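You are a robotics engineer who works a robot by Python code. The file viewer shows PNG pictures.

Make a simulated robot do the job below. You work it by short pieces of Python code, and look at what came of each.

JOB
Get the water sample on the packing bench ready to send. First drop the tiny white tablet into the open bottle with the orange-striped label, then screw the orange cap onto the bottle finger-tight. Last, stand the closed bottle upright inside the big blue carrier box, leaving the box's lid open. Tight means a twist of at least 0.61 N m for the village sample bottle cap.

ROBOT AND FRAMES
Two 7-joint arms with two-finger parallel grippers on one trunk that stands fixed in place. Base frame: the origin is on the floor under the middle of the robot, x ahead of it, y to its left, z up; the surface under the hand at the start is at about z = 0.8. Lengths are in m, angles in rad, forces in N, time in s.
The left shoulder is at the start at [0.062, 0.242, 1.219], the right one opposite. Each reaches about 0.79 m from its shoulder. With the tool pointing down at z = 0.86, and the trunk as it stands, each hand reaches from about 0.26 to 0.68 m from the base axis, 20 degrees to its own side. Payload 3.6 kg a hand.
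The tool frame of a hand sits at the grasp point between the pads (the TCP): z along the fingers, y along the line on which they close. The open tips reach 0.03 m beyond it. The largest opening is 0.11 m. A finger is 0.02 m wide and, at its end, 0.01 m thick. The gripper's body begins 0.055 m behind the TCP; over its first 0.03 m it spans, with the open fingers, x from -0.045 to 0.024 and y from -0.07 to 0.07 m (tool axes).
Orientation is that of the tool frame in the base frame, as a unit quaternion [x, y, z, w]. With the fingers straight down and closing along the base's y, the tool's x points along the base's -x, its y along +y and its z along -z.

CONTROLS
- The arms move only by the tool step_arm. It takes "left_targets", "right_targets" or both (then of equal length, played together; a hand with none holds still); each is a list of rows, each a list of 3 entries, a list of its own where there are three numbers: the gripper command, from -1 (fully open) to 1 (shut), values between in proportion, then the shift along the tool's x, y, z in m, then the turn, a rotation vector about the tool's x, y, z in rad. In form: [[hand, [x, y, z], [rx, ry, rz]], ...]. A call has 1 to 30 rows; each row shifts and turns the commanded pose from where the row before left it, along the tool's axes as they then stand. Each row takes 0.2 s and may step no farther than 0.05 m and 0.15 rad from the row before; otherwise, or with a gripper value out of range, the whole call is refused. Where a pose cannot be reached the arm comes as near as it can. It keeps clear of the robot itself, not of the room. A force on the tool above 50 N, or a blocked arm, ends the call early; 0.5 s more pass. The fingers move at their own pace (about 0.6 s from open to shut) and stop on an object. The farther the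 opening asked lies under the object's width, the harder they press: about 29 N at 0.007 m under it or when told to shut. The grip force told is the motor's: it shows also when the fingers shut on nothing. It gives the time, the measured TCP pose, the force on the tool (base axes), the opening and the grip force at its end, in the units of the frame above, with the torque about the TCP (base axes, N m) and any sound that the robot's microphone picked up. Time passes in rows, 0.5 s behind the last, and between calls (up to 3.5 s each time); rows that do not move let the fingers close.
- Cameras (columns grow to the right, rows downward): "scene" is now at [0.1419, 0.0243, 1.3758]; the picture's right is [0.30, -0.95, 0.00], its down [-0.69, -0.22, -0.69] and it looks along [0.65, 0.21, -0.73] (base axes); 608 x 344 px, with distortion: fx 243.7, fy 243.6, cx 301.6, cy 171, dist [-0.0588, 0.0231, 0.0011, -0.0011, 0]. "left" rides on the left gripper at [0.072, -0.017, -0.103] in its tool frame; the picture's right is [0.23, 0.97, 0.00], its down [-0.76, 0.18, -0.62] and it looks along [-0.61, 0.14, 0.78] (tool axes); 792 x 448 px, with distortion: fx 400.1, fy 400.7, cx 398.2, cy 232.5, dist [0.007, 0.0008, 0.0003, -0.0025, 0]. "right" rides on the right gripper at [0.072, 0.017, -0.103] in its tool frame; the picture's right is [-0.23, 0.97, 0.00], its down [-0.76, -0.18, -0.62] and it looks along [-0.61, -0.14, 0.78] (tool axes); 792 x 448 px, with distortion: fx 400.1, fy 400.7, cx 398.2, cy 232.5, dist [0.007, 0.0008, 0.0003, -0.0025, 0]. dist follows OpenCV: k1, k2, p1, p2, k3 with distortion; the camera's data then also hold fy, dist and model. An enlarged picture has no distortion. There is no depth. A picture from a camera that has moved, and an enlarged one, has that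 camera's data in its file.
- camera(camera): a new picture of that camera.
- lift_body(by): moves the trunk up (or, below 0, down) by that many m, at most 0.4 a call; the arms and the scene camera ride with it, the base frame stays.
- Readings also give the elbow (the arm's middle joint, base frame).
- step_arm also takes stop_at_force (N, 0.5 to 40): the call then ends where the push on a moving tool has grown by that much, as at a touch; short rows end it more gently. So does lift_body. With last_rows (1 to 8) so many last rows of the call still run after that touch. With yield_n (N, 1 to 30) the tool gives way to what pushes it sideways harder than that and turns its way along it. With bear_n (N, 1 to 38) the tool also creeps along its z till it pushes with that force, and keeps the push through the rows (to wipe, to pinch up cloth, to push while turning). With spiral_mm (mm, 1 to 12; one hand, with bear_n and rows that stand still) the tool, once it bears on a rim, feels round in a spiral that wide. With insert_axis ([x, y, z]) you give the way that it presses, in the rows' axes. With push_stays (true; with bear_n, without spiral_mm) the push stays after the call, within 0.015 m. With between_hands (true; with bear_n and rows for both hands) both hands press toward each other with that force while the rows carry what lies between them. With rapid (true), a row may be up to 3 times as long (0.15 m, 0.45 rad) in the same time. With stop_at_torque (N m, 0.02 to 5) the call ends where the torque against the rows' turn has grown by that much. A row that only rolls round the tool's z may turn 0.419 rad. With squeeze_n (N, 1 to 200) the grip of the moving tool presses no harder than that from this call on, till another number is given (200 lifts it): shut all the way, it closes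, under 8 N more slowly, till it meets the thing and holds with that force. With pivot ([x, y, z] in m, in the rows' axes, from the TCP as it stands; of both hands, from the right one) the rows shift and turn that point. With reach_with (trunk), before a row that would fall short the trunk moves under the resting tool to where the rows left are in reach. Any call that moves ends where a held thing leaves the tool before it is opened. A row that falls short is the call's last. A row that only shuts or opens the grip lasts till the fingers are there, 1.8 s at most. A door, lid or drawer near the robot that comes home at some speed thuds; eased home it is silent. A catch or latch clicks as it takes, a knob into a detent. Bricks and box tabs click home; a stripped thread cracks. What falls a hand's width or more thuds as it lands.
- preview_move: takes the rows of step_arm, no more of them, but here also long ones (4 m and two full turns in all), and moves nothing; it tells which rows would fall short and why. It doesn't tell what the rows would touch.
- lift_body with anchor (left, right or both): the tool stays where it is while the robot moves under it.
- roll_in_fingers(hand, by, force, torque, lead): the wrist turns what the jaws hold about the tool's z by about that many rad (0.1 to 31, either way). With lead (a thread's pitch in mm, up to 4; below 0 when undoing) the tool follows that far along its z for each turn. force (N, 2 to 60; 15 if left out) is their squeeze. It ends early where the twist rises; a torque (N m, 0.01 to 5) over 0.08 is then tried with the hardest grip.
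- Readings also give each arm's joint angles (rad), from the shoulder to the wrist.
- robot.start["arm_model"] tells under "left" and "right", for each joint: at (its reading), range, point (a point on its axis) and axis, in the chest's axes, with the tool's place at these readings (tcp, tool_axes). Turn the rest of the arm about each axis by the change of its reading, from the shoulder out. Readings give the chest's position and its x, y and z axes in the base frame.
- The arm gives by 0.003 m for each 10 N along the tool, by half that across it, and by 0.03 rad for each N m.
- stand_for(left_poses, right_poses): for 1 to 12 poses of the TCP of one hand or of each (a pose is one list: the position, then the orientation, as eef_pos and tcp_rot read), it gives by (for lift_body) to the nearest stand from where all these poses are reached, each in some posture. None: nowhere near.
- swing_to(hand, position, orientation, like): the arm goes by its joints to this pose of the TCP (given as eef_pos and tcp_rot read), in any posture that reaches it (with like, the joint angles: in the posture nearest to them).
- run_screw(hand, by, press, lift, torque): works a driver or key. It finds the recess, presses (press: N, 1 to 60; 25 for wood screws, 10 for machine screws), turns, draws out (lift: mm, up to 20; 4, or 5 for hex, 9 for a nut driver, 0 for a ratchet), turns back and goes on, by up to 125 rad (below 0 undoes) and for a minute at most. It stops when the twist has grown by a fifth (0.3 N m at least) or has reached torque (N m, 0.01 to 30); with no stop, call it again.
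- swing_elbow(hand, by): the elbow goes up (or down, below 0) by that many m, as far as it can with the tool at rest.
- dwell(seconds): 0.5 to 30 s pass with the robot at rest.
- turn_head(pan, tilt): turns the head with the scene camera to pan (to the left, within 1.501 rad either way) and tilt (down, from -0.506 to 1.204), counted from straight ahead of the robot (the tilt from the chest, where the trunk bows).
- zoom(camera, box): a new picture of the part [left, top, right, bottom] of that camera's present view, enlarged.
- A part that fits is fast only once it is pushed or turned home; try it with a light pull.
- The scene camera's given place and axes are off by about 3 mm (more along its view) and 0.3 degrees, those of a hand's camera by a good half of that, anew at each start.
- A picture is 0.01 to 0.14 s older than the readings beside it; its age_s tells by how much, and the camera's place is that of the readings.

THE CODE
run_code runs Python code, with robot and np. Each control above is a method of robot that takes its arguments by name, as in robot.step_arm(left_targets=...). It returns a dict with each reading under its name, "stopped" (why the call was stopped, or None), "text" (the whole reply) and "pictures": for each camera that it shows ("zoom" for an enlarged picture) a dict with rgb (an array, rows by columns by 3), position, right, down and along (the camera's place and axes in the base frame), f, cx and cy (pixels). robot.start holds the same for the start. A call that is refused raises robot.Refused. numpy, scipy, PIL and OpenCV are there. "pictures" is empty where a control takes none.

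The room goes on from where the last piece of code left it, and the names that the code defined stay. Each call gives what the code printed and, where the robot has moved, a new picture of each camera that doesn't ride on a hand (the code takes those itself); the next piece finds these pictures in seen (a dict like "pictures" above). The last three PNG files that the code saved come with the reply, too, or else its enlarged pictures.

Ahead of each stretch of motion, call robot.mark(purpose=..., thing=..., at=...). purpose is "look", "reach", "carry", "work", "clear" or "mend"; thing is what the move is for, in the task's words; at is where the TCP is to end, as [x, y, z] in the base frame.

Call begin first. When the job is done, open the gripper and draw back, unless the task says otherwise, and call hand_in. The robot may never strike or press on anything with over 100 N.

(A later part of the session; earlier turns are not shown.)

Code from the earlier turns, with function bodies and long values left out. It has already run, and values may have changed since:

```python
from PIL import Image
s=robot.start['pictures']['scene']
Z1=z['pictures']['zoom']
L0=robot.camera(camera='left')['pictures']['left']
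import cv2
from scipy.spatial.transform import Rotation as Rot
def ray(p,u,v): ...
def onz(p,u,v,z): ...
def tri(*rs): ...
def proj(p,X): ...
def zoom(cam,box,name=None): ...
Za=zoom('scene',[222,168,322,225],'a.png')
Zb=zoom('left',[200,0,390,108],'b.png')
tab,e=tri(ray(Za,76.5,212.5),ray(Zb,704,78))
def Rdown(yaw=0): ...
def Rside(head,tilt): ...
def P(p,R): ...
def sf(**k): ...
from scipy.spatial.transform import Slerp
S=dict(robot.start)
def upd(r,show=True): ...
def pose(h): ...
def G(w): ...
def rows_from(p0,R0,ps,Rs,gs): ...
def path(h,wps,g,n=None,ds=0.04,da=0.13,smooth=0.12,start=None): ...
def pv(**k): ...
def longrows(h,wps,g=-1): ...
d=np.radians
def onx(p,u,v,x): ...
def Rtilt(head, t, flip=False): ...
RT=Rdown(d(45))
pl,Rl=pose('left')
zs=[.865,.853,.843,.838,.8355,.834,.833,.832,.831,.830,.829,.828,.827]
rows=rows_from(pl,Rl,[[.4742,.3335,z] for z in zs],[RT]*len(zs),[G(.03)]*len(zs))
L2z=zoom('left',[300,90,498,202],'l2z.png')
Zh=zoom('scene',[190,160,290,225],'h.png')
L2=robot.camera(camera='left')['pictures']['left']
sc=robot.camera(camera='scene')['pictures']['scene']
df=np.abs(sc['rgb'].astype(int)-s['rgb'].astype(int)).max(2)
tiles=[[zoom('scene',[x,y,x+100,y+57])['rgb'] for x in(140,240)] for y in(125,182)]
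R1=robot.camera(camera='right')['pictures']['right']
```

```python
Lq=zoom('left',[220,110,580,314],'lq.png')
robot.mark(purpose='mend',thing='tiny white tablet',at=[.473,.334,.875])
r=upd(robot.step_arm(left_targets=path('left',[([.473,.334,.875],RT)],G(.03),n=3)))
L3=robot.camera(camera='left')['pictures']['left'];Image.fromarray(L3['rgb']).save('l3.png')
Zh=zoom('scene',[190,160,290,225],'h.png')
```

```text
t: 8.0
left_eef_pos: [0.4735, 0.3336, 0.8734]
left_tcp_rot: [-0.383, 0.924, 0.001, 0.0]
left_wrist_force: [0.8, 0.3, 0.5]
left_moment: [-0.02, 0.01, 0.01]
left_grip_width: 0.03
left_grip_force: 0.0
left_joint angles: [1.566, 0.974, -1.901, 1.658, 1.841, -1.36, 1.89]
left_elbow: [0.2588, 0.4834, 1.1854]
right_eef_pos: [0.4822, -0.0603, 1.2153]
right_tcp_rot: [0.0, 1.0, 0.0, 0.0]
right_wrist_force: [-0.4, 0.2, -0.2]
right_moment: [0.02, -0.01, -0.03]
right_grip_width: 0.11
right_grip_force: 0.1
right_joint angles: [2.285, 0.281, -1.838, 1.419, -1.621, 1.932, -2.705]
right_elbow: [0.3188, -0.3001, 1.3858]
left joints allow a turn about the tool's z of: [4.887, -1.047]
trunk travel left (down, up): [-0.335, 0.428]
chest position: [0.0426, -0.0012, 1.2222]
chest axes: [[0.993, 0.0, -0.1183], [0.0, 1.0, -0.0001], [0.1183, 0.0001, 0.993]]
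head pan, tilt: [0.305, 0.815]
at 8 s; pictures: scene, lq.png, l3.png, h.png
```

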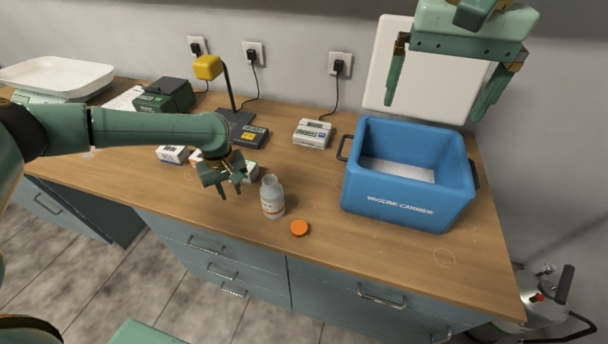

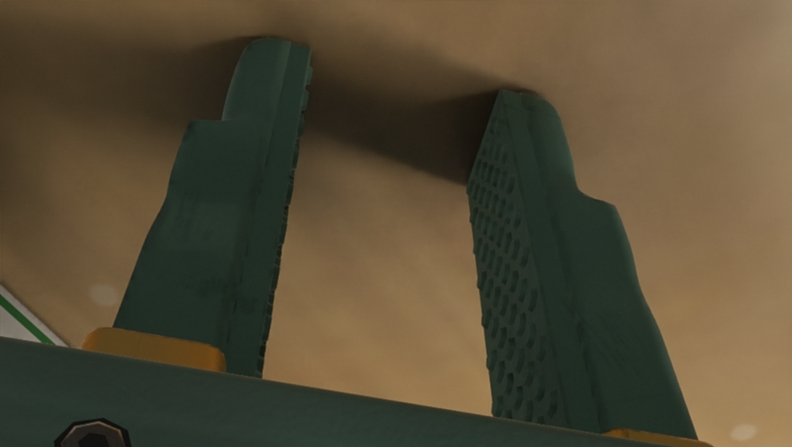

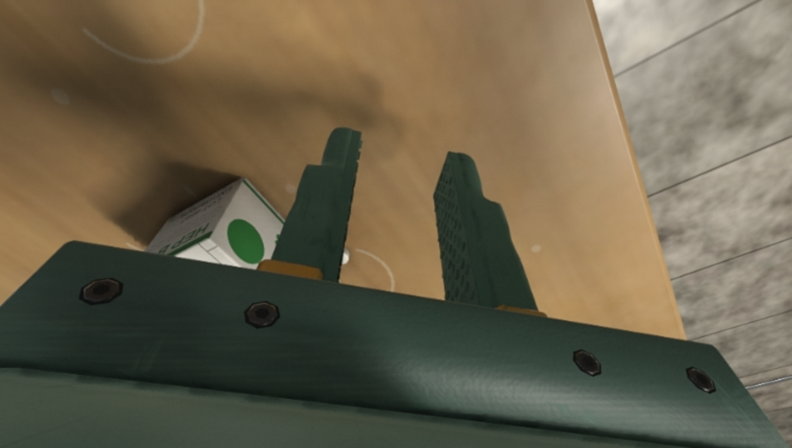

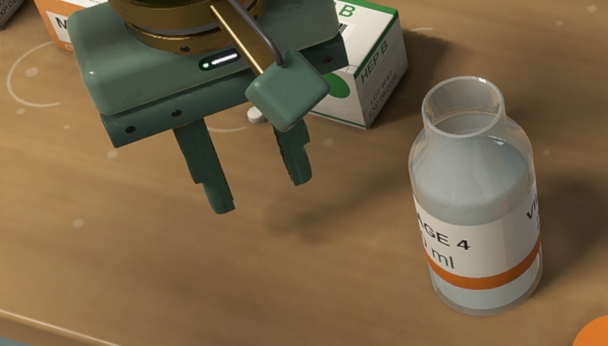

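```python
Zk=zoom('scene',[212,166,262,194],'k.png')
L3z=zoom('left',[300,230,400,286],'l3z.png')
print(onz(Zh,256,114,.805),onz(L3,343,258,.805))
print('hepb front bottom',onz(Za,181,98,.8),onz(Za,37,57,.8), onz(L0,348,85,.8), onz(L0,409,101,.8))
print('hepb top',tri(ray(Z1,112,27),ray(L0,408,116)),tri(ray(Z1,205,54),ray(L0,341,99)))
```

```text
[0.5459 0.3834 0.805 ] [0.5426 0.3873 0.805 ]
hepb front bottom [0.5588 0.3188 0.8   ] [0.5616 0.4034 0.8   ] [0.5562 0.3217 0.8   ] [0.5582 0.4059 0.8   ]
hepb top (array([0.5619, 0.4038, 0.8461]), [0.0010279195053365337, 0.0010279195053364552]) (array([0.5578, 0.3184, 0.8481]), [0.000599926617109901, 0.0005999266171097112])
at 8 s; pictures: k.png, l3z.png
```

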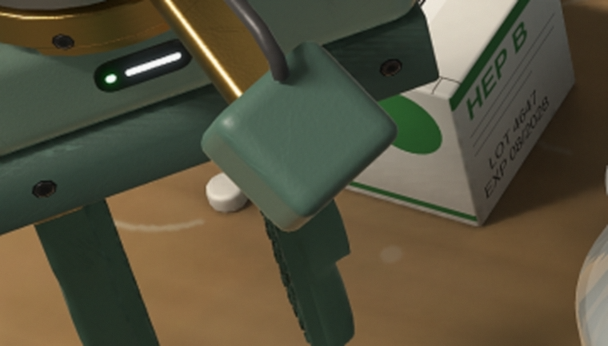

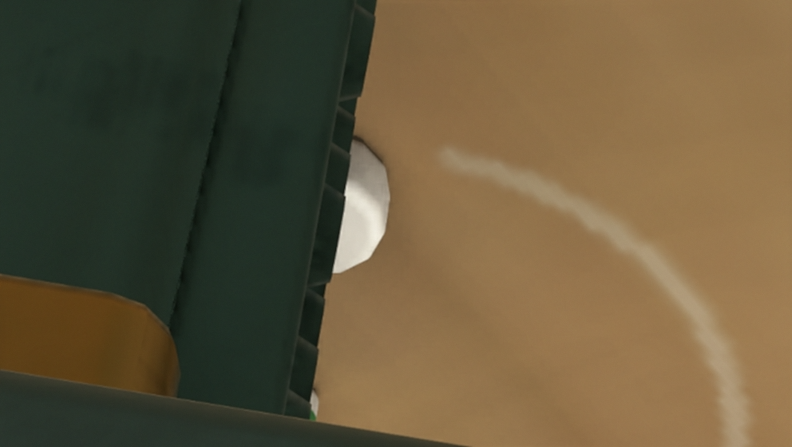

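```python
RT=Rdown(d(-1.5))
robot.mark(purpose='reach',thing='tiny white tablet',at=[.540,.385,.831])
r=upd(robot.step_arm(left_targets=path('left',[([.539,.385,.882],RT)],G(.03))),False)
print(S['left_eef_pos'],S['left_tcp_rot'],S['stopped'])
L4=robot.camera(camera='left')['pictures']['left'];Image.fromarray(L4['rgb']).save('l4.png')
L4z=zoom('left',[300,80,498,192],'l4z.png')
Zh=zoom('scene',[180,140,280,205],'h.png')
```

```text
[0.5399, 0.3844, 0.8829] [0.01, 1.0, -0.002, -0.002] None
at 10 s; pictures: scene, l4.png, l4z.png, h.png
```

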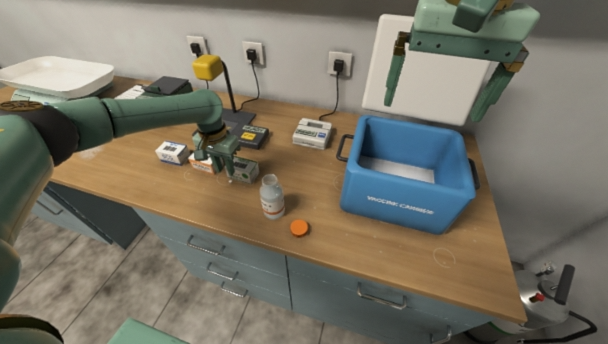

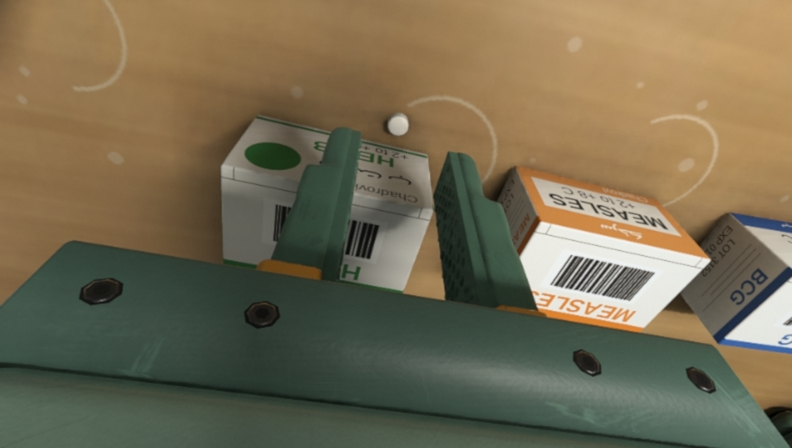

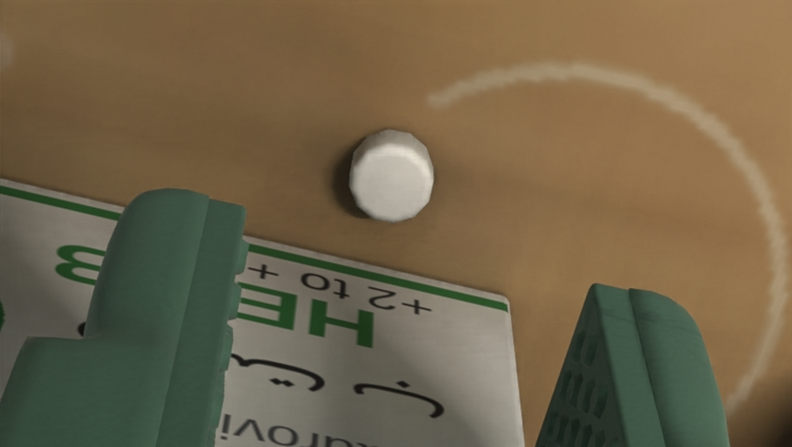

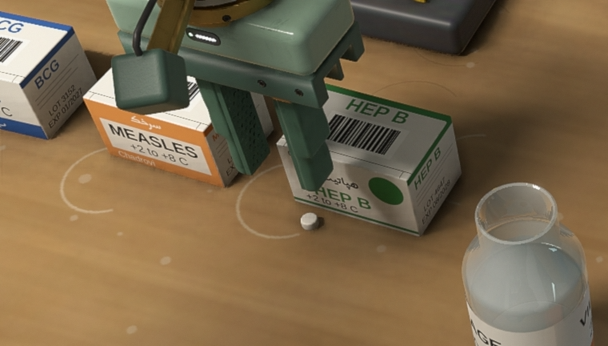

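```python
t2=onz(L4z,391,183,.8055)-RT.apply([0,.0014,0]);print(t2,onz(L4z,507,298,.8),onz(L4z,250,237,.8),onz(Zh,310,218,.805))
pl,Rl=pose('left')
tx,ty=t2[0]-.001,t2[1]
zs=[.868,.850,.838,.833,.8312,.8308]
rows=rows_from(pl,Rl,[[tx,ty,z] for z in zs],[RT]*len(zs),[G(.03)]*len(zs))
r=upd(robot.step_arm(left_targets=rows,stop_at_force=4))
L5z=zoom('left',[300,110,498,222],'l5z.png')
Zh=zoom('scene',[180,140,280,205],'h.png')
```

```text
[0.5447 0.3846 0.8055] [0.5594 0.4043 0.8   ] [0.5578 0.3705 0.8   ] [0.5479 0.3839 0.805 ]
t: 12.7
left_eef_pos: [0.5438, 0.3861, 0.8326]
left_tcp_rot: [0.016, 1.0, 0.001, 0.003]
left_wrist_force: [0.3, 0.6, 0.2]
left_moment: [-0.01, 0.0, 0.05]
left_grip_width: 0.03
left_grip_force: 0.1
left_joint angles: [1.4, 0.803, -1.761, 1.124, 1.923, -1.321, 0.684]
left_elbow: [0.2894, 0.448, 1.1472]
right_eef_pos: [0.4824, -0.0603, 1.2152]
right_tcp_rot: [0.0, 1.0, 0.0, 0.0]
right_wrist_force: [0.3, 0.6, 0.1]
right_moment: [-0.01, -0.04, 0.01]
right_grip_width: 0.11
right_grip_force: 0.1
right_joint angles: [2.285, 0.281, -1.838, 1.419, -1.621, 1.932, -2.705]
right_elbow: [0.3188, -0.3001, 1.3858]
left joints allow a turn about the tool's z of: [3.665, -2.443]
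trunk travel left (down, up): [-0.335, 0.428]
chest position: [0.0434, -0.0006, 1.2218]
chest axes: [[0.993, 0.0, -0.1184], [0.0, 1.0, -0.0001], [0.1184, 0.0001, 0.993]]
head pan, tilt: [0.305, 0.815]
at 13 s; pictures: scene, l5z.png, h.png
```

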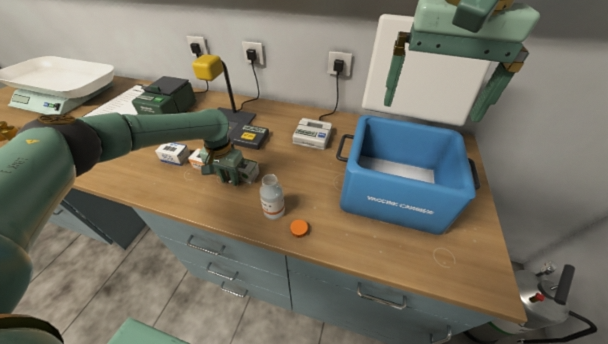

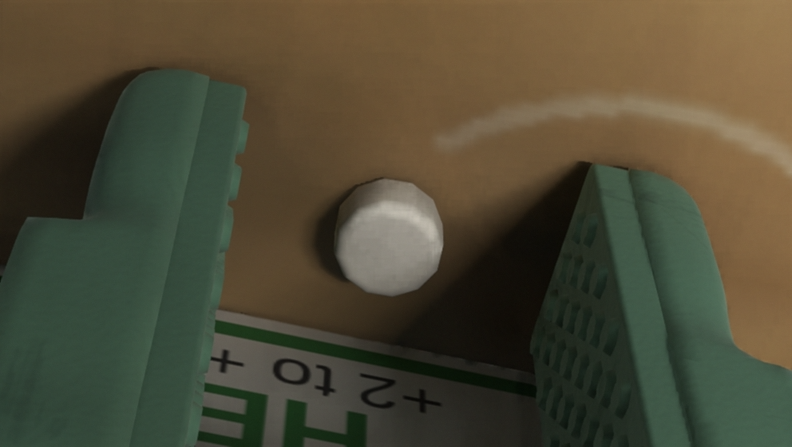

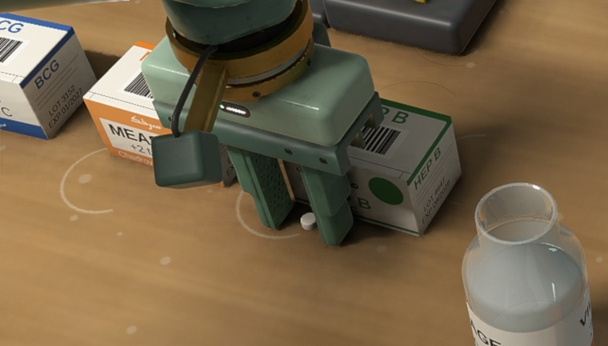

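```python
r=upd(robot.step_arm(left_targets=[[G(.02),[0,-.001,.0018],[0,0,0]],[1,[0,0,0],[0,0,0]],[1,[0,0,0],[0,0,0]]],squeeze_n=6),False)
def st(h='left'):
    print({k:S[k] for k in S if k.startswith(h) and 'elbow' not in k},S['stopped'],'t',S['t'])
    for l in S['text'].split('\n'):
        if not l.startswith(('left','right','chest','trunk','head','t:')):print('  >>',l)
st()
L6z=zoom('left',[300,110,498,222],'l6z.png')
```

```text
{'left_eef_pos': [0.5432, 0.3852, 0.8306], 'left_tcp_rot': [0.015, 1.0, 0.001, 0.005], 'left_wrist_force': [1.2, 0.7, 2.7], 'left_moment': [-0.04, -0.06, 0.0], 'left_grip_width': 0.0089, 'left_grip_force': 7.7, 'left_joint angles': [1.396, 0.805, -1.761, 1.134, 1.913, -1.311, 0.693], "left joints allow a turn about the tool's z of": [3.665, -2.443], 'left_mean force': [1.09, -0.03, 2.0]} None t 15.1
at 15 s; pictures: scene, l6z.png
```

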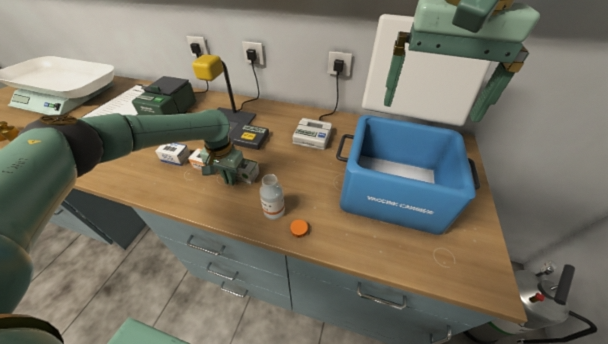

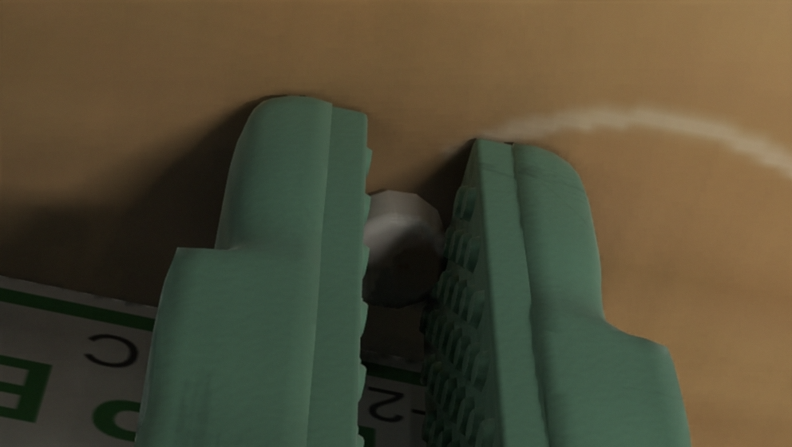

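```python
RB=Rdown(d(50))
robot.mark(purpose='carry',thing='tiny white tablet',at=[.486,.2155,.967])
rows=path('left',[([.540,.385,.875],RT),([.52,.33,.975],Rdown(d(18))),([.486,.2155,.985],RB)],1,ds=.03)
r=upd(robot.step_arm(left_targets=rows),False);st()
L7=robot.camera(camera='left')['pictures']['left'];Image.fromarray(L7['rgb']).save('l7.png')
L7z=zoom('left',[280,65,518,200],'l7z.png')
Zh=zoom('scene',[220,145,320,202],'h.png')
```

```text
{'left_eef_pos': [0.4858, 0.2162, 0.9836], 'left_tcp_rot': [-0.423, 0.906, 0.0, -0.004], 'left_wrist_force': [-0.4, -1.2, 0.0], 'left_moment': [-0.02, -0.02, 0.0], 'left_grip_width': 0.009, 'left_grip_force': 7.5, 'left_joint angles': [1.843, 0.742, -1.93, 1.763, 2.096, -1.546, 2.316], "left joints allow a turn about the tool's z of": [5.934, -1.047], 'left_mean force': [1.09, -0.03, 2.0]} None t 17.7
at 18 s; pictures: scene, l7.png, l7z.png, h.png
```

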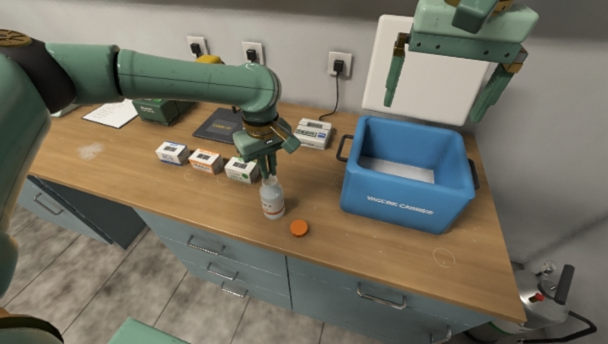

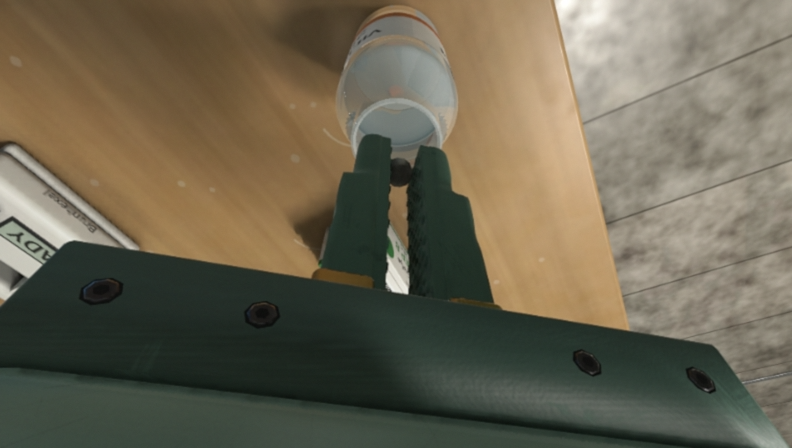

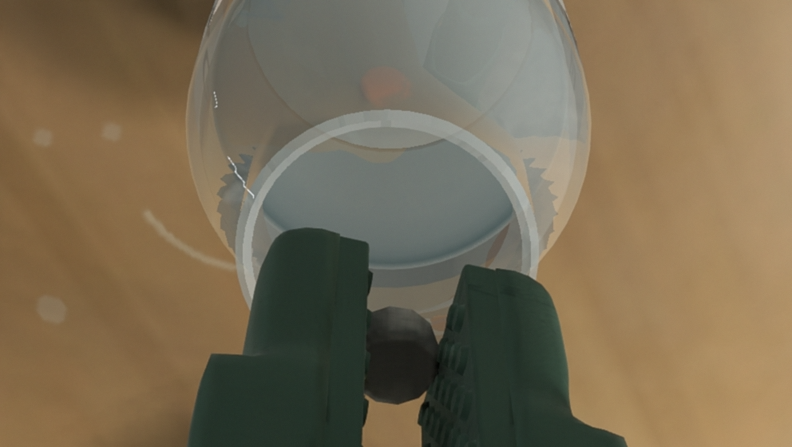

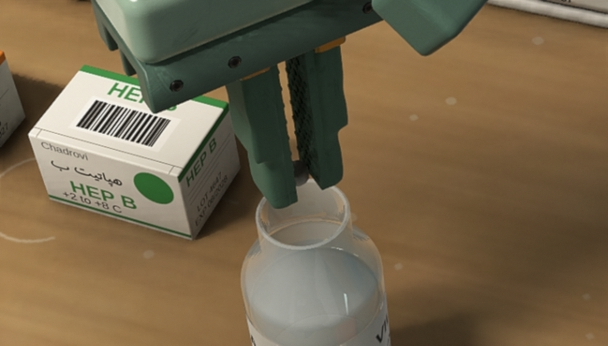

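```python
def circ(p,uvs,z):
    X=np.array([onz(p,u,v,z)[:2] for u,v in uvs])
    A=np.c_[2*X,np.ones(len(X))];c=np.linalg.lstsq(A,(X**2).sum(1),rcond=None)[0]
    r=np.sqrt(c[2]+c[0]**2+c[1]**2)
    return np.r_[c[:2],z,r,np.std(np.linalg.norm(X-c[:2],axis=1))]
rim7=[(237,255),(241,222),(262,172),(300,134),(345,114),(390,109),(440,118),(485,146),(520,190),(537,245),(243,295)]
rimb=[(51,110),(62,66),(90,41),(122,34),(165,44),(205,82),(226,135),(218,182),(190,211),(155,220),(110,208),(68,166)]
for z in(.928,.931,.934,.937,.94):print(circ(L7z,rim7,z),circ(Zb,rimb,z),onz(Za,291,73,z))
pl,Rl=pose('left')
print('tablet',onz(L7z,400,367,pl[2]-.025))
```

```text
[0.4879 0.2183 0.928  0.0196 0.0002] [0.4871 0.2153 0.928  0.0194 0.0004] [0.4916 0.2166 0.928 ]
[0.4872 0.2171 0.931  0.0192 0.0002] [0.4862 0.2162 0.931  0.0192 0.0004] [0.4892 0.2153 0.931 ]
[0.4865 0.2158 0.934  0.0188 0.0002] [0.4854 0.2172 0.934  0.0191 0.0004] [0.4869 0.214  0.934 ]
[0.4859 0.2145 0.937  0.0185 0.0002] [0.4845 0.2181 0.937  0.019  0.0004] [0.4846 0.2127 0.937 ]
[0.4852 0.2132 0.94   0.0181 0.0001] [0.4836 0.2191 0.94   0.0188 0.0004] [0.4822 0.2114 0.94  ]
tablet [0.4857 0.2178 0.9586]
at 18 s; pictures: none, as the robot has not moved
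```

```python
rows=path('left',[([.4871,.2151,.9655],RB)],1,n=2)
rows+=[[1,[0,0,0],[0,0,0]],[G(.018),[0,0,0],[0,0,0]]]
r=upd(robot.step_arm(left_targets=rows),False);st()
L8z=zoom('left',[280,0,518,230],'l8z.png')
Zh=zoom('scene',[222,165,322,222],'h.png')
```

```text
{'left_eef_pos': [0.4873, 0.2136, 0.9658], 'left_tcp_rot': [-0.422, 0.907, -0.001, 0.001], 'left_wrist_force': [0.0, 0.1, -0.6], 'left_moment': [0.0, -0.04, -0.01], 'left_grip_width': 0.018, 'left_grip_force': 0.0, 'left_joint angles': [1.803, 0.731, -1.934, 1.745, 2.044, -1.511, 2.307], "left joints allow a turn about the tool's z of": [5.585, -0.873], 'left_mean force': [0.21, 0.21, -0.27]} None t 18.7
at 19 s; pictures: scene, l8z.png, h.png
```

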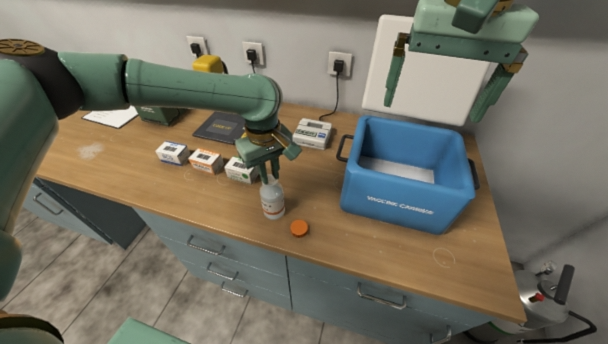

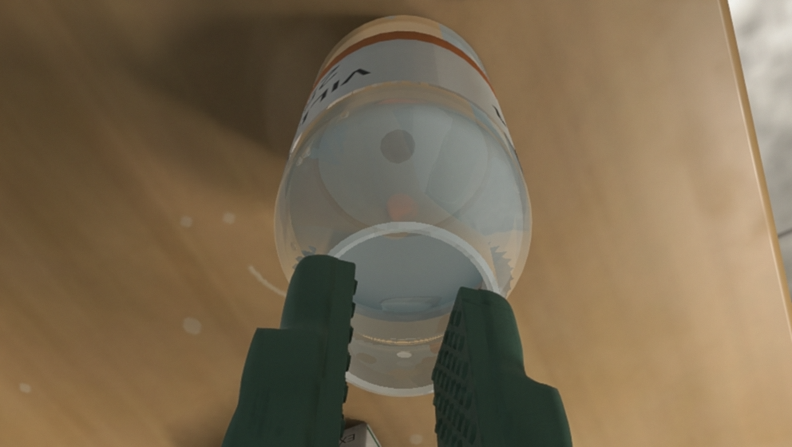

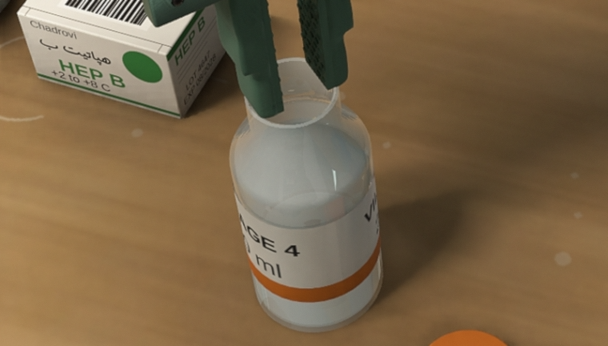

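```python
print('tablet in bottle',onz(L8z,397,146,.808))
RC=Rdown(d(68))
robot.mark(purpose='reach',thing='orange cap',at=[.451,.129,.836])
wp=[([.482,.203,.985],Rdown(d(53))),([.452,.132,.975],RC),([.451,.129,.875],RC)]
rows=path('left',wp,G(.064),ds=.03)
rows[0][0]=G(.018)
r=upd(robot.step_arm(left_targets=rows,squeeze_n=200),False);st()
L9=robot.camera(camera='left')['pictures']['left'];Image.fromarray(L9['rgb']).save('l9.png')
L9z=zoom('left',[270,55,528,201],'l9z.png')
Zh=zoom('scene',[240,175,360,243],'h.png')
```

```text
tablet in bottle [0.4904 0.2209 0.808 ]
{'left_eef_pos': [0.4506, 0.1293, 0.876], 'left_tcp_rot': [-0.559, 0.829, 0.0, 0.0], 'left_wrist_force': [-1.4, 0.4, -0.5], 'left_moment': [-0.03, -0.01, 0.0], 'left_grip_width': 0.0637, 'left_grip_force': 0.0, 'left_joint angles': [1.655, 0.489, -2.033, 1.733, 1.817, -1.304, 2.833], "left joints allow a turn about the tool's z of": [5.934, -0.175], 'left_mean force': [0.21, 0.21, -0.27]} None t 20.9
at 21 s; pictures: scene, l9.png, l9z.png, h.png
```

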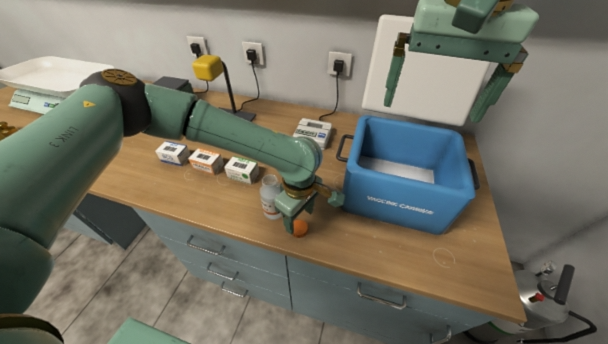

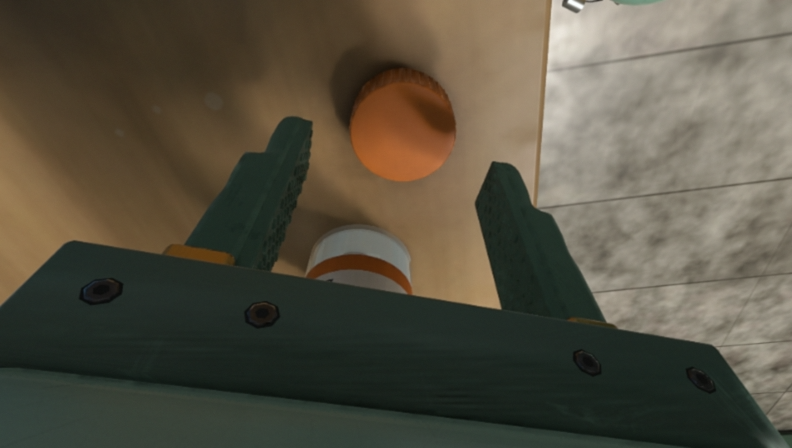

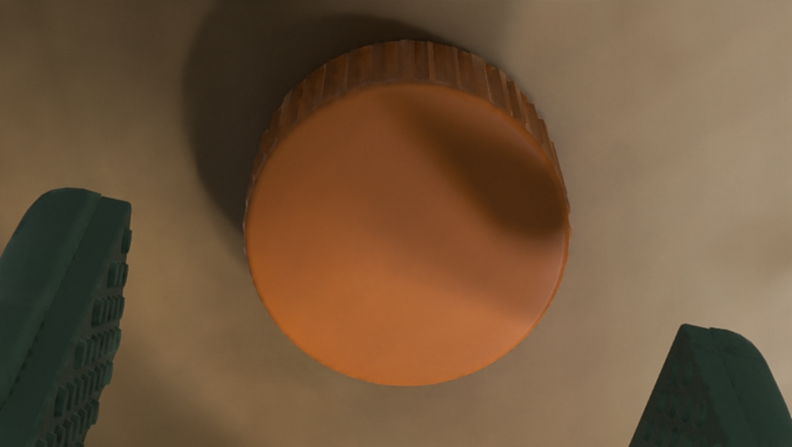

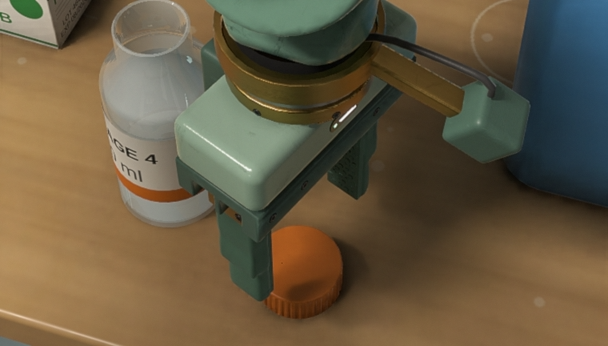

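```python
top9=[(246,235),(256,182),(292,127),(345,92),(408,81),(470,92),(525,128),(560,180),(569,235),(553,298),(510,352),(460,378),(405,386),(345,375),(292,341),(258,290)]
bot9=[(290,93),(328,62),(365,46),(410,39),(455,46),(500,67),(530,97)]
for z in(.815,.817,.819):print(circ(L9z,top9,z))
print(circ(L9z,bot9,.8),onz(L9z,430,41,.8),[onz(L9z,430,82,z) for z in(.815,.817,.819)])
pl,Rl=pose('left')
for uv in[(131,203),(683,323)]:print(Rl.inv().apply(onz(L9z,*uv,pl[2]-.03)-pl))
```

```text
[0.4485 0.1319 0.815  0.0231 0.0001]
[0.4484 0.1309 0.817  0.0228 0.0001]
[0.4483 0.13   0.819  0.0225 0.0001]
[0.4482 0.131  0.8    0.0232 0.0001] [0.4417 0.1088 0.8   ] [array([0.4422, 0.1095, 0.815 ]), array([0.4422, 0.1089, 0.817 ]), array([0.4421, 0.1082, 0.819 ])]
[ 0.0104 -0.0325  0.03  ]
[0.0103 0.0339 0.03  ]
at 21 s; pictures: none, as the robot has not moved
```

```python
rows=path('left',[([.4494,.1308,.8335],RC)],G(.064),n=4)
rows+=[[1,[0,0,0],[0,0,0]]]
r=upd(robot.step_arm(left_targets=rows),False);st()
L10z=zoom('left',[270,100,548,280],'l10z.png')
Zh=zoom('scene',[240,175,360,243],'h.png')
```

```text
{'left_eef_pos': [0.4498, 0.1309, 0.8326], 'left_tcp_rot': [-0.559, 0.829, 0.0, 0.0], 'left_wrist_force': [-0.8, 0.8, 1.2], 'left_moment': [-0.02, -0.04, -0.02], 'left_grip_width': 0.0436, 'left_grip_force': 29.2, 'left_joint angles': [1.557, 0.466, -2.046, 1.658, 1.726, -1.241, 2.801], "left joints allow a turn about the tool's z of": [5.76, -0.175], 'left_mean force': [0.21, 0.21, -0.27]} None t 23.0
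at 23 s; pictures: scene, l10z.png, h.png
```

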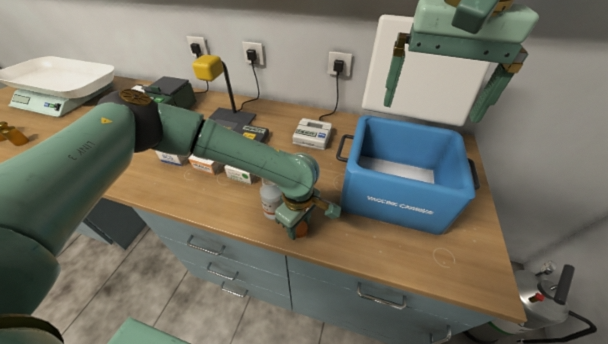

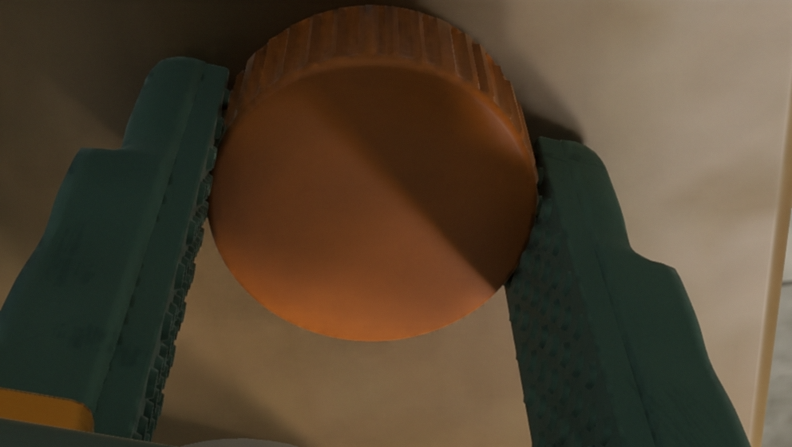

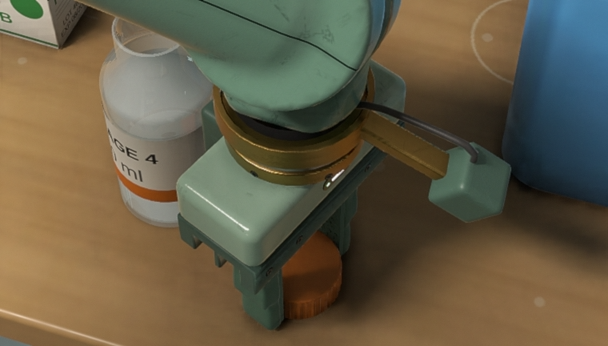

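```python
pl,Rl=pose('left')
top10=[(209,205),(218,150),(262,95),(310,66),(375,54),(440,66),(495,105),(530,155),(538,200),(520,265),(480,307),(430,333),(372,341),(310,331),(260,301),(225,260)]
c=circ(L10z,top10,.817);capT=Rl.inv().apply(c[:3]-pl);print(c,capT)
B=np.array([.488,.2158])
RS=Rside(1.0,.2);zz=RS.apply([0,0,1])
pg=np.r_[B,.848]-.008*zz
pre=pg-.075*zz
pre2=pg-.13*zz+[0,0,.05]
rr=path('right',[(pre2,RS),(pre,RS)],G(.09),ds=.035,da=.135)
rl=path('left',[([.4498,.1309,.97],RC),([.465,.165,1.015],RC),([B[0],B[1],1.02],RC)],1,ds=.03)
print(len(rr),len(rl))
rl2=rl+[[1,[0,0,0],[0,0,0]]]*(len(rr)-len(rl))
pv(left_targets=rl2,right_targets=rr)
def trace(h,rows):
    p,R=pose(h)
    for g,dp,dr in rows:
        p=p+R.apply(dp);R=R*Rot.from_rotvec(dr)
        print(p,'wrist',p+R.apply([0,0,-.19]),'cam',p+R.apply([.072,0,-.103]),'tips',p+R.apply([0,.055,.03]),p+R.apply([0,-.055,.03]))
trace('right',rr)
```

```text
[0.4481 0.1294 0.817  0.0229 0.0002] [0.002  0.001  0.0156]
21 10
every row is in reach
[ 0.48   -0.0547  1.205 ] wrist [ 0.484  -0.0624  1.3948] cam [ 0.4103 -0.0553  1.3095] tips [0.4821 0.0015 1.1772] [ 0.4766 -0.1083  1.1728]
[ 0.4767 -0.0466  1.1906] wrist [ 0.4874 -0.0704  1.3788] cam [ 0.4115 -0.0492  1.298 ] tips [0.4833 0.0111 1.1672] [ 0.4667 -0.0969  1.1545]
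[ 0.4729 -0.0374  1.1742] wrist [ 0.4887 -0.0775  1.3592] cam [ 0.412  -0.0426  1.2841] tips [0.4843 0.0211 1.1551] [ 0.4564 -0.0833  1.1349]
[ 0.469  -0.0282  1.1578] wrist [ 0.4882 -0.0848  1.3382] cam [ 0.4125 -0.0365  1.2697] tips [0.4855 0.0303 1.1428] [ 0.4466 -0.0689  1.1158]
[ 0.4652 -0.019   1.1414] wrist [ 0.4858 -0.0919  1.3157] cam [ 0.4126 -0.031   1.2549] tips [0.4868 0.0387 1.1303] [ 0.4371 -0.0538  1.0975]
[ 0.4614 -0.0099  1.125 ] wrist [ 0.4815 -0.0985  1.2919] cam [ 0.4124 -0.026   1.2396] tips [0.4882 0.0463 1.1174] [ 0.4282 -0.038   1.0799]
[ 0.4576 -0.0007  1.1086] wrist [ 0.4754 -0.1043  1.2669] cam [ 0.4118 -0.0215  1.2238] tips [0.4895 0.053  1.1042] [ 0.42   -0.0216  1.0631]
[0.4538 0.0085 1.0922] wrist [ 0.4674 -0.1091  1.2408] cam [ 0.4108 -0.0172  1.2075] tips [0.4907 0.0591 1.0905] [ 0.4125 -0.0049  1.047 ]
[0.4499 0.0177 1.0758] wrist [ 0.4577 -0.1125  1.214 ] cam [ 0.4093 -0.0132  1.1906] tips [0.4917 0.0644 1.0762] [0.4058 0.0121 1.0318]
[0.4461 0.0269 1.0594] wrist [ 0.4463 -0.1144  1.1864] cam [ 0.4072 -0.0093  1.1733] tips [0.4923 0.0692 1.0615] [0.3999 0.0293 1.0172]
[0.4423 0.0361 1.043 ] wrist [ 0.4334 -0.1146  1.1584] cam [ 0.4045 -0.0054  1.1555] tips [0.4925 0.0734 1.0462] [0.3949 0.0464 1.0034]
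[0.4385 0.0453 1.0266] wrist [ 0.4192 -0.1128  1.1302] cam [ 0.4013 -0.0015  1.1371] tips [0.4923 0.0772 1.0303] [0.3908 0.0633 0.9902]
[0.4347 0.0545 1.0102] wrist [ 0.4038 -0.109   1.1019] cam [0.3974 0.0025 1.1184] tips [0.4915 0.0806 1.0138] [0.3876 0.08   0.9777]
[0.4309 0.0637 0.9938] wrist [ 0.3874 -0.1031  1.0738] cam [0.3929 0.0068 1.0993] tips [0.4901 0.0838 0.9967] [0.3853 0.0962 0.9657]
[0.427  0.0728 0.9774] wrist [ 0.3704 -0.095   1.0461] cam [0.3878 0.0114 1.0798] tips [0.4881 0.0869 0.979 ] [0.3839 0.1118 0.9541]
[0.4232 0.082  0.961 ] wrist [ 0.3529 -0.0846  1.019 ] cam [0.3822 0.0164 1.06  ] tips [0.4854 0.0899 0.9608] [0.3833 0.1268 0.9429]
[0.4194 0.0912 0.9446] wrist [ 0.3351 -0.0721  0.9927] cam [0.376  0.0219 1.04  ] tips [0.482  0.0931 0.942 ] [0.3835 0.141  0.932 ]
[0.419  0.1025 0.9262] wrist [ 0.3207 -0.0553  0.9654] cam [0.3727 0.0301 1.0179] tips [0.4812 0.0985 0.9208] [0.3877 0.1564 0.9193]
[0.426  0.1186 0.9033] wrist [ 0.3254 -0.0381  0.9411] cam [0.3792 0.0457 0.9943] tips [0.4882 0.1136 0.8974] [0.3956 0.173  0.8974]
[0.4362 0.1352 0.8808] wrist [ 0.3356 -0.0215  0.9186] cam [0.3894 0.0623 0.9719] tips [0.4984 0.1302 0.8749] [0.4058 0.1896 0.8749]
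[0.444  0.1474 0.8645] wrist [ 0.3434 -0.0093  0.9022] cam [0.3972 0.0744 0.9555] tips [0.5062 0.1424 0.8585] [0.4137 0.2018 0.8585]
at 23 s; pictures: scene
```

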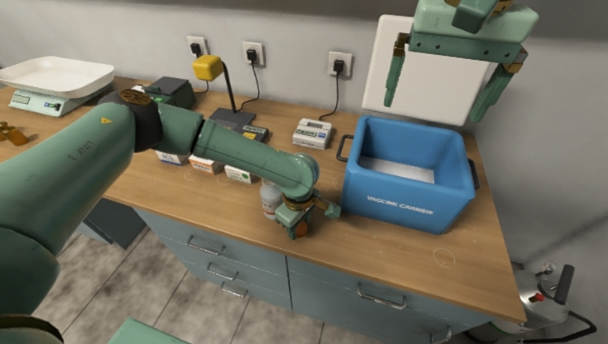

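```python
pr,Rr=pose('right')
Rm=Slerp([0,1],Rot.concatenate([Rr,RS]))(.5)
rr=path('right',[([.445,-.03,1.08],Rm),(pre2,RS),(pre,RS)],G(.09),ds=.035,da=.135)
rl2=rl+[[1,[0,0,0],[0,0,0]]]*(len(rr)-len(rl))
q=pv(left_targets=rl2,right_targets=rr)
if 'every row' in q['text']:
    robot.mark(purpose='carry',thing='orange cap',at=[B[0],B[1],1.02])
    r=upd(robot.step_arm(left_targets=rl2,right_targets=rr))
    L11=robot.camera(camera='left')['pictures']['left'];Image.fromarray(L11['rgb']).save('l11.png')
    R11=robot.camera(camera='right')['pictures']['right'];Image.fromarray(R11['rgb']).save('r11.png')
    Zh=zoom('scene',[210,130,410,243],'h.png')
```

```text
every row is in reach
t: 27.8
left_eef_pos: [0.4885, 0.2166, 1.0207]
left_tcp_rot: [-0.559, 0.829, 0.0, 0.0]
left_wrist_force: [0.6, -0.2, -0.1]
left_moment: [0.01, 0.0, 0.0]
left_grip_width: 0.0436
left_grip_force: 28.8
left_joint angles: [1.957, 0.735, -1.963, 1.763, 2.199, -1.588, 2.627]
left_elbow: [0.3061, 0.4311, 1.2745]
right_eef_pos: [0.4465, 0.1459, 0.8653]
right_tcp_rot: [0.681, 0.371, 0.554, -0.303]
right_wrist_force: [-0.3, 0.2, 0.8]
right_moment: [-0.03, -0.02, -0.01]
right_grip_width: 0.0901
right_grip_force: 0.1
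right_joint angles: [0.363, 0.038, -0.894, 1.485, -2.567, 0.309, -0.524]
right_elbow: [0.1574, -0.2314, 0.9197]
left joints allow a turn about the tool's z of: [6.283, -0.698]
right joints allow a turn about the tool's z of: [0.698, -2.967]
trunk travel left (down, up): [-0.335, 0.428]
chest position: [0.0425, 0.001, 1.2214]
chest axes: [[0.993, 0.0, -0.118], [0.0, 1.0, -0.0001], [0.118, 0.0001, 0.993]]
head pan, tilt: [0.305, 0.815]
at 28 s; pictures: scene, l11.png, r11.png, h.png
```

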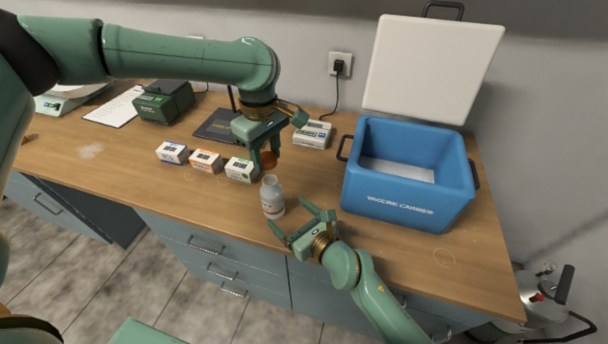

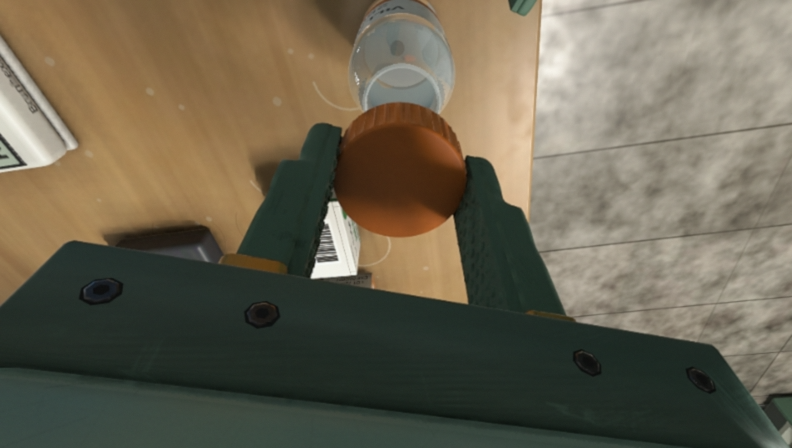

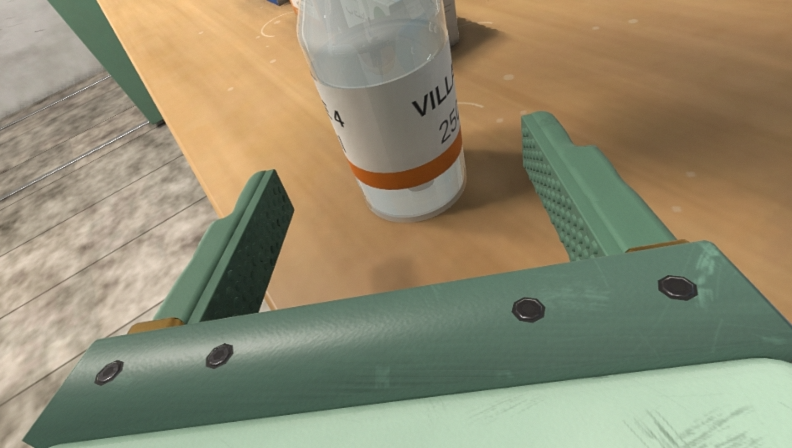

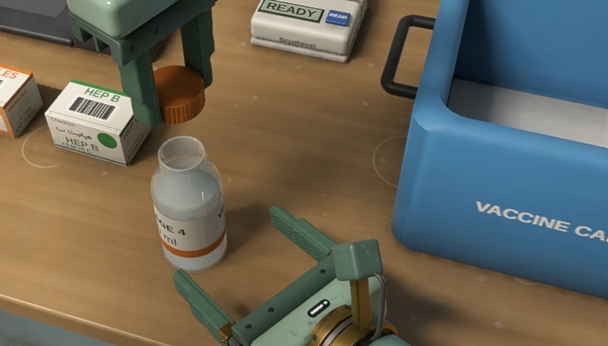

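```python
R11z=zoom('right',[240,60,560,241],'r11z.png')
L11z=zoom('left',[320,25,480,115],'l11z.png')
pr,Rr=pose('right')
print(proj(R11z,pr+Rr.apply([[.01,-.0463,.03],[.01,.0463,.03]])))
im=R11z['rgb'].copy()
a=np.linspace(0,2*np.pi,60)
for z in(.8,.83,.87):
    for u,v in proj(R11z,np.c_[B[0]+.03*np.cos(a),B[1]+.03*np.sin(a),z+0*a]):cv2.circle(im,(int(round(u)),int(round(v))),1,(255,0,0),-1)
Image.fromarray(im).save('r11o.png')
```

```text
[[ 97.808  261.2963]
 [712.8497 128.5681]]
at 28 s; pictures: r11z.png, l11z.png, r11o.png
```

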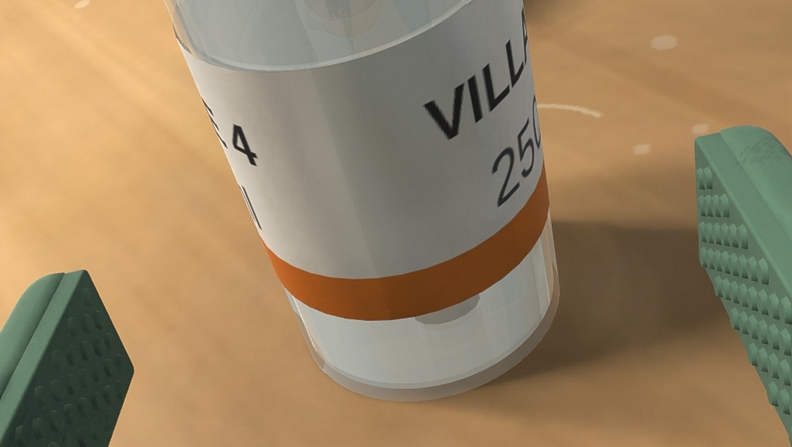

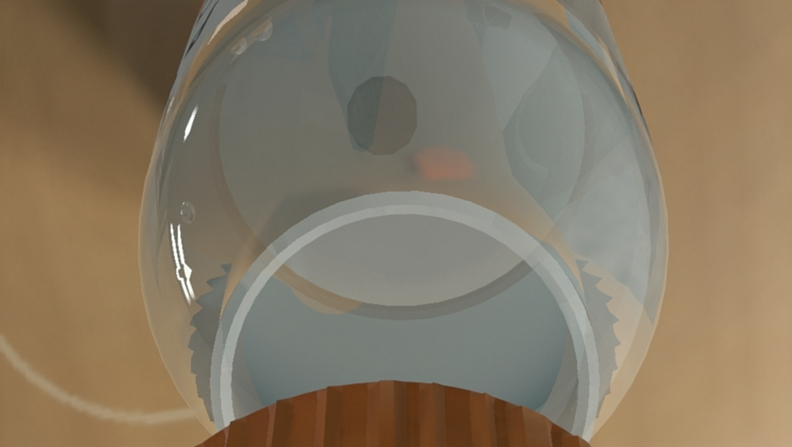

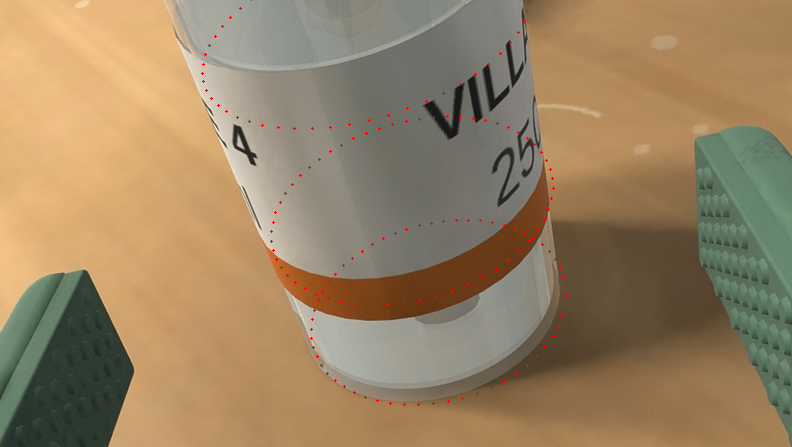

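```python
yR=RS.apply([0,1,0]);pg=np.r_[B,.848]-.008*zz+.0005*yR
robot.mark(purpose='reach',thing='bottle with the orange-striped label',at=[float(v) for v in pg])
rows=path('right',[(pg,RS)],G(.09),n=4,start=((pre+pr)/2,RS))
rows[-1][0]=G(.074)
r=upd(robot.step_arm(right_targets=rows),False);st('right');st()
pr,Rr=pose('right');print(RS.inv().apply(pg-pr),(Rr.inv()*RS).as_rotvec())
R12=robot.camera(camera='right')['pictures']['right'];Image.fromarray(R12['rgb']).save('r12.png')
L12z=zoom('left',[270,0,530,147],'l12z.png')
```

```text
{'right_eef_pos': [0.4843, 0.2079, 0.8508], 'right_tcp_rot': [0.68, 0.37, 0.555, -0.304], 'right_wrist_force': [0.6, -0.3, -0.6], 'right_moment': [-0.04, 0.01, 0.03], 'right_grip_width': 0.0737, 'right_grip_force': 0.1, 'right_joint angles': [0.595, -0.138, -1.049, 1.059, -2.337, 0.079, -0.499], 'right_mean force': [-0.04, 0.27, 0.47], "right joints allow a turn about the tool's z of": [0.698, -3.142]} None t 29.1
{'left_eef_pos': [0.4886, 0.2166, 1.0207], 'left_tcp_rot': [-0.559, 0.829, 0.0, 0.0], 'left_wrist_force': [0.1, 0.2, -0.3], 'left_moment': [0.02, 0.02, -0.01], 'left_grip_width': 0.0436, 'left_grip_force': 28.5, 'left_joint angles': [1.957, 0.735, -1.963, 1.763, 2.199, -1.588, 2.627], "left joints allow a turn about the tool's z of": [6.283, -0.698], 'left_mean force': [0.21, 0.21, -0.27]} None t 29.1
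[-0.001  -0.0007  0.001 ] [ 0.0006  0.0002 -0.0029]
at 29 s; pictures: scene, r12.png, l12z.png
```

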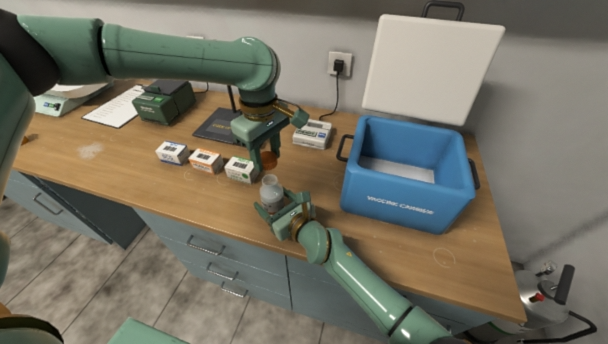

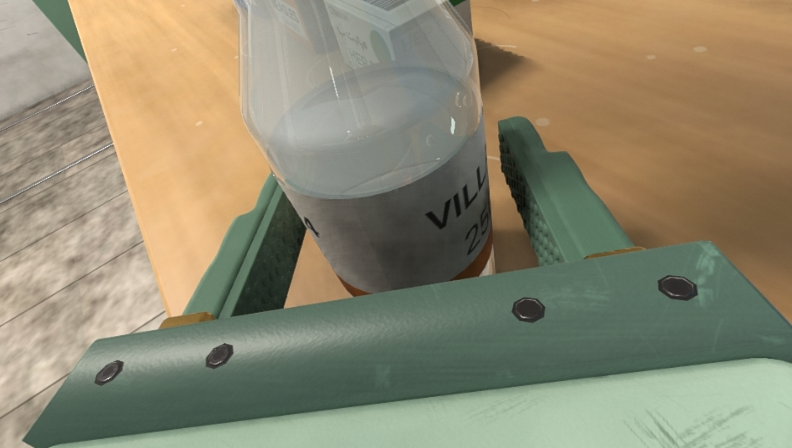

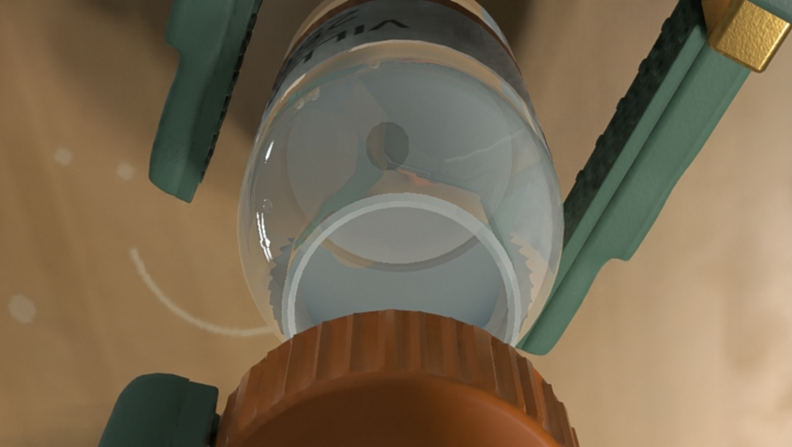

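```python
Z3=[0,0,0]
r=upd(robot.step_arm(right_targets=[[G(.066),[0,-.0006,0],Z3],[G(.060),Z3,Z3],[1,Z3,Z3],[1,Z3,Z3]]),False);st('right')
L13z=zoom('left',[320,25,480,115],'l13z.png')
L13c=zoom('left',[270,90,548,270],'l13c.png')
Zh=zoom('scene',[220,140,330,202],'h.png')
```

```text
{'right_eef_pos': [0.4813, 0.2097, 0.8496], 'right_tcp_rot': [0.681, 0.37, 0.554, -0.304], 'right_wrist_force': [-1.4, -0.7, 3.0], 'right_moment': [-0.01, -0.01, 0.0], 'right_grip_width': 0.0596, 'right_grip_force': 29.4, 'right_joint angles': [0.588, -0.138, -1.04, 1.065, -2.344, 0.087, -0.504], 'right_mean force': [-0.88, -0.34, 1.0], "right joints allow a turn about the tool's z of": [0.698, -2.967]} None t 30.7
at 31 s; pictures: scene, l13z.png, l13c.png, h.png
```

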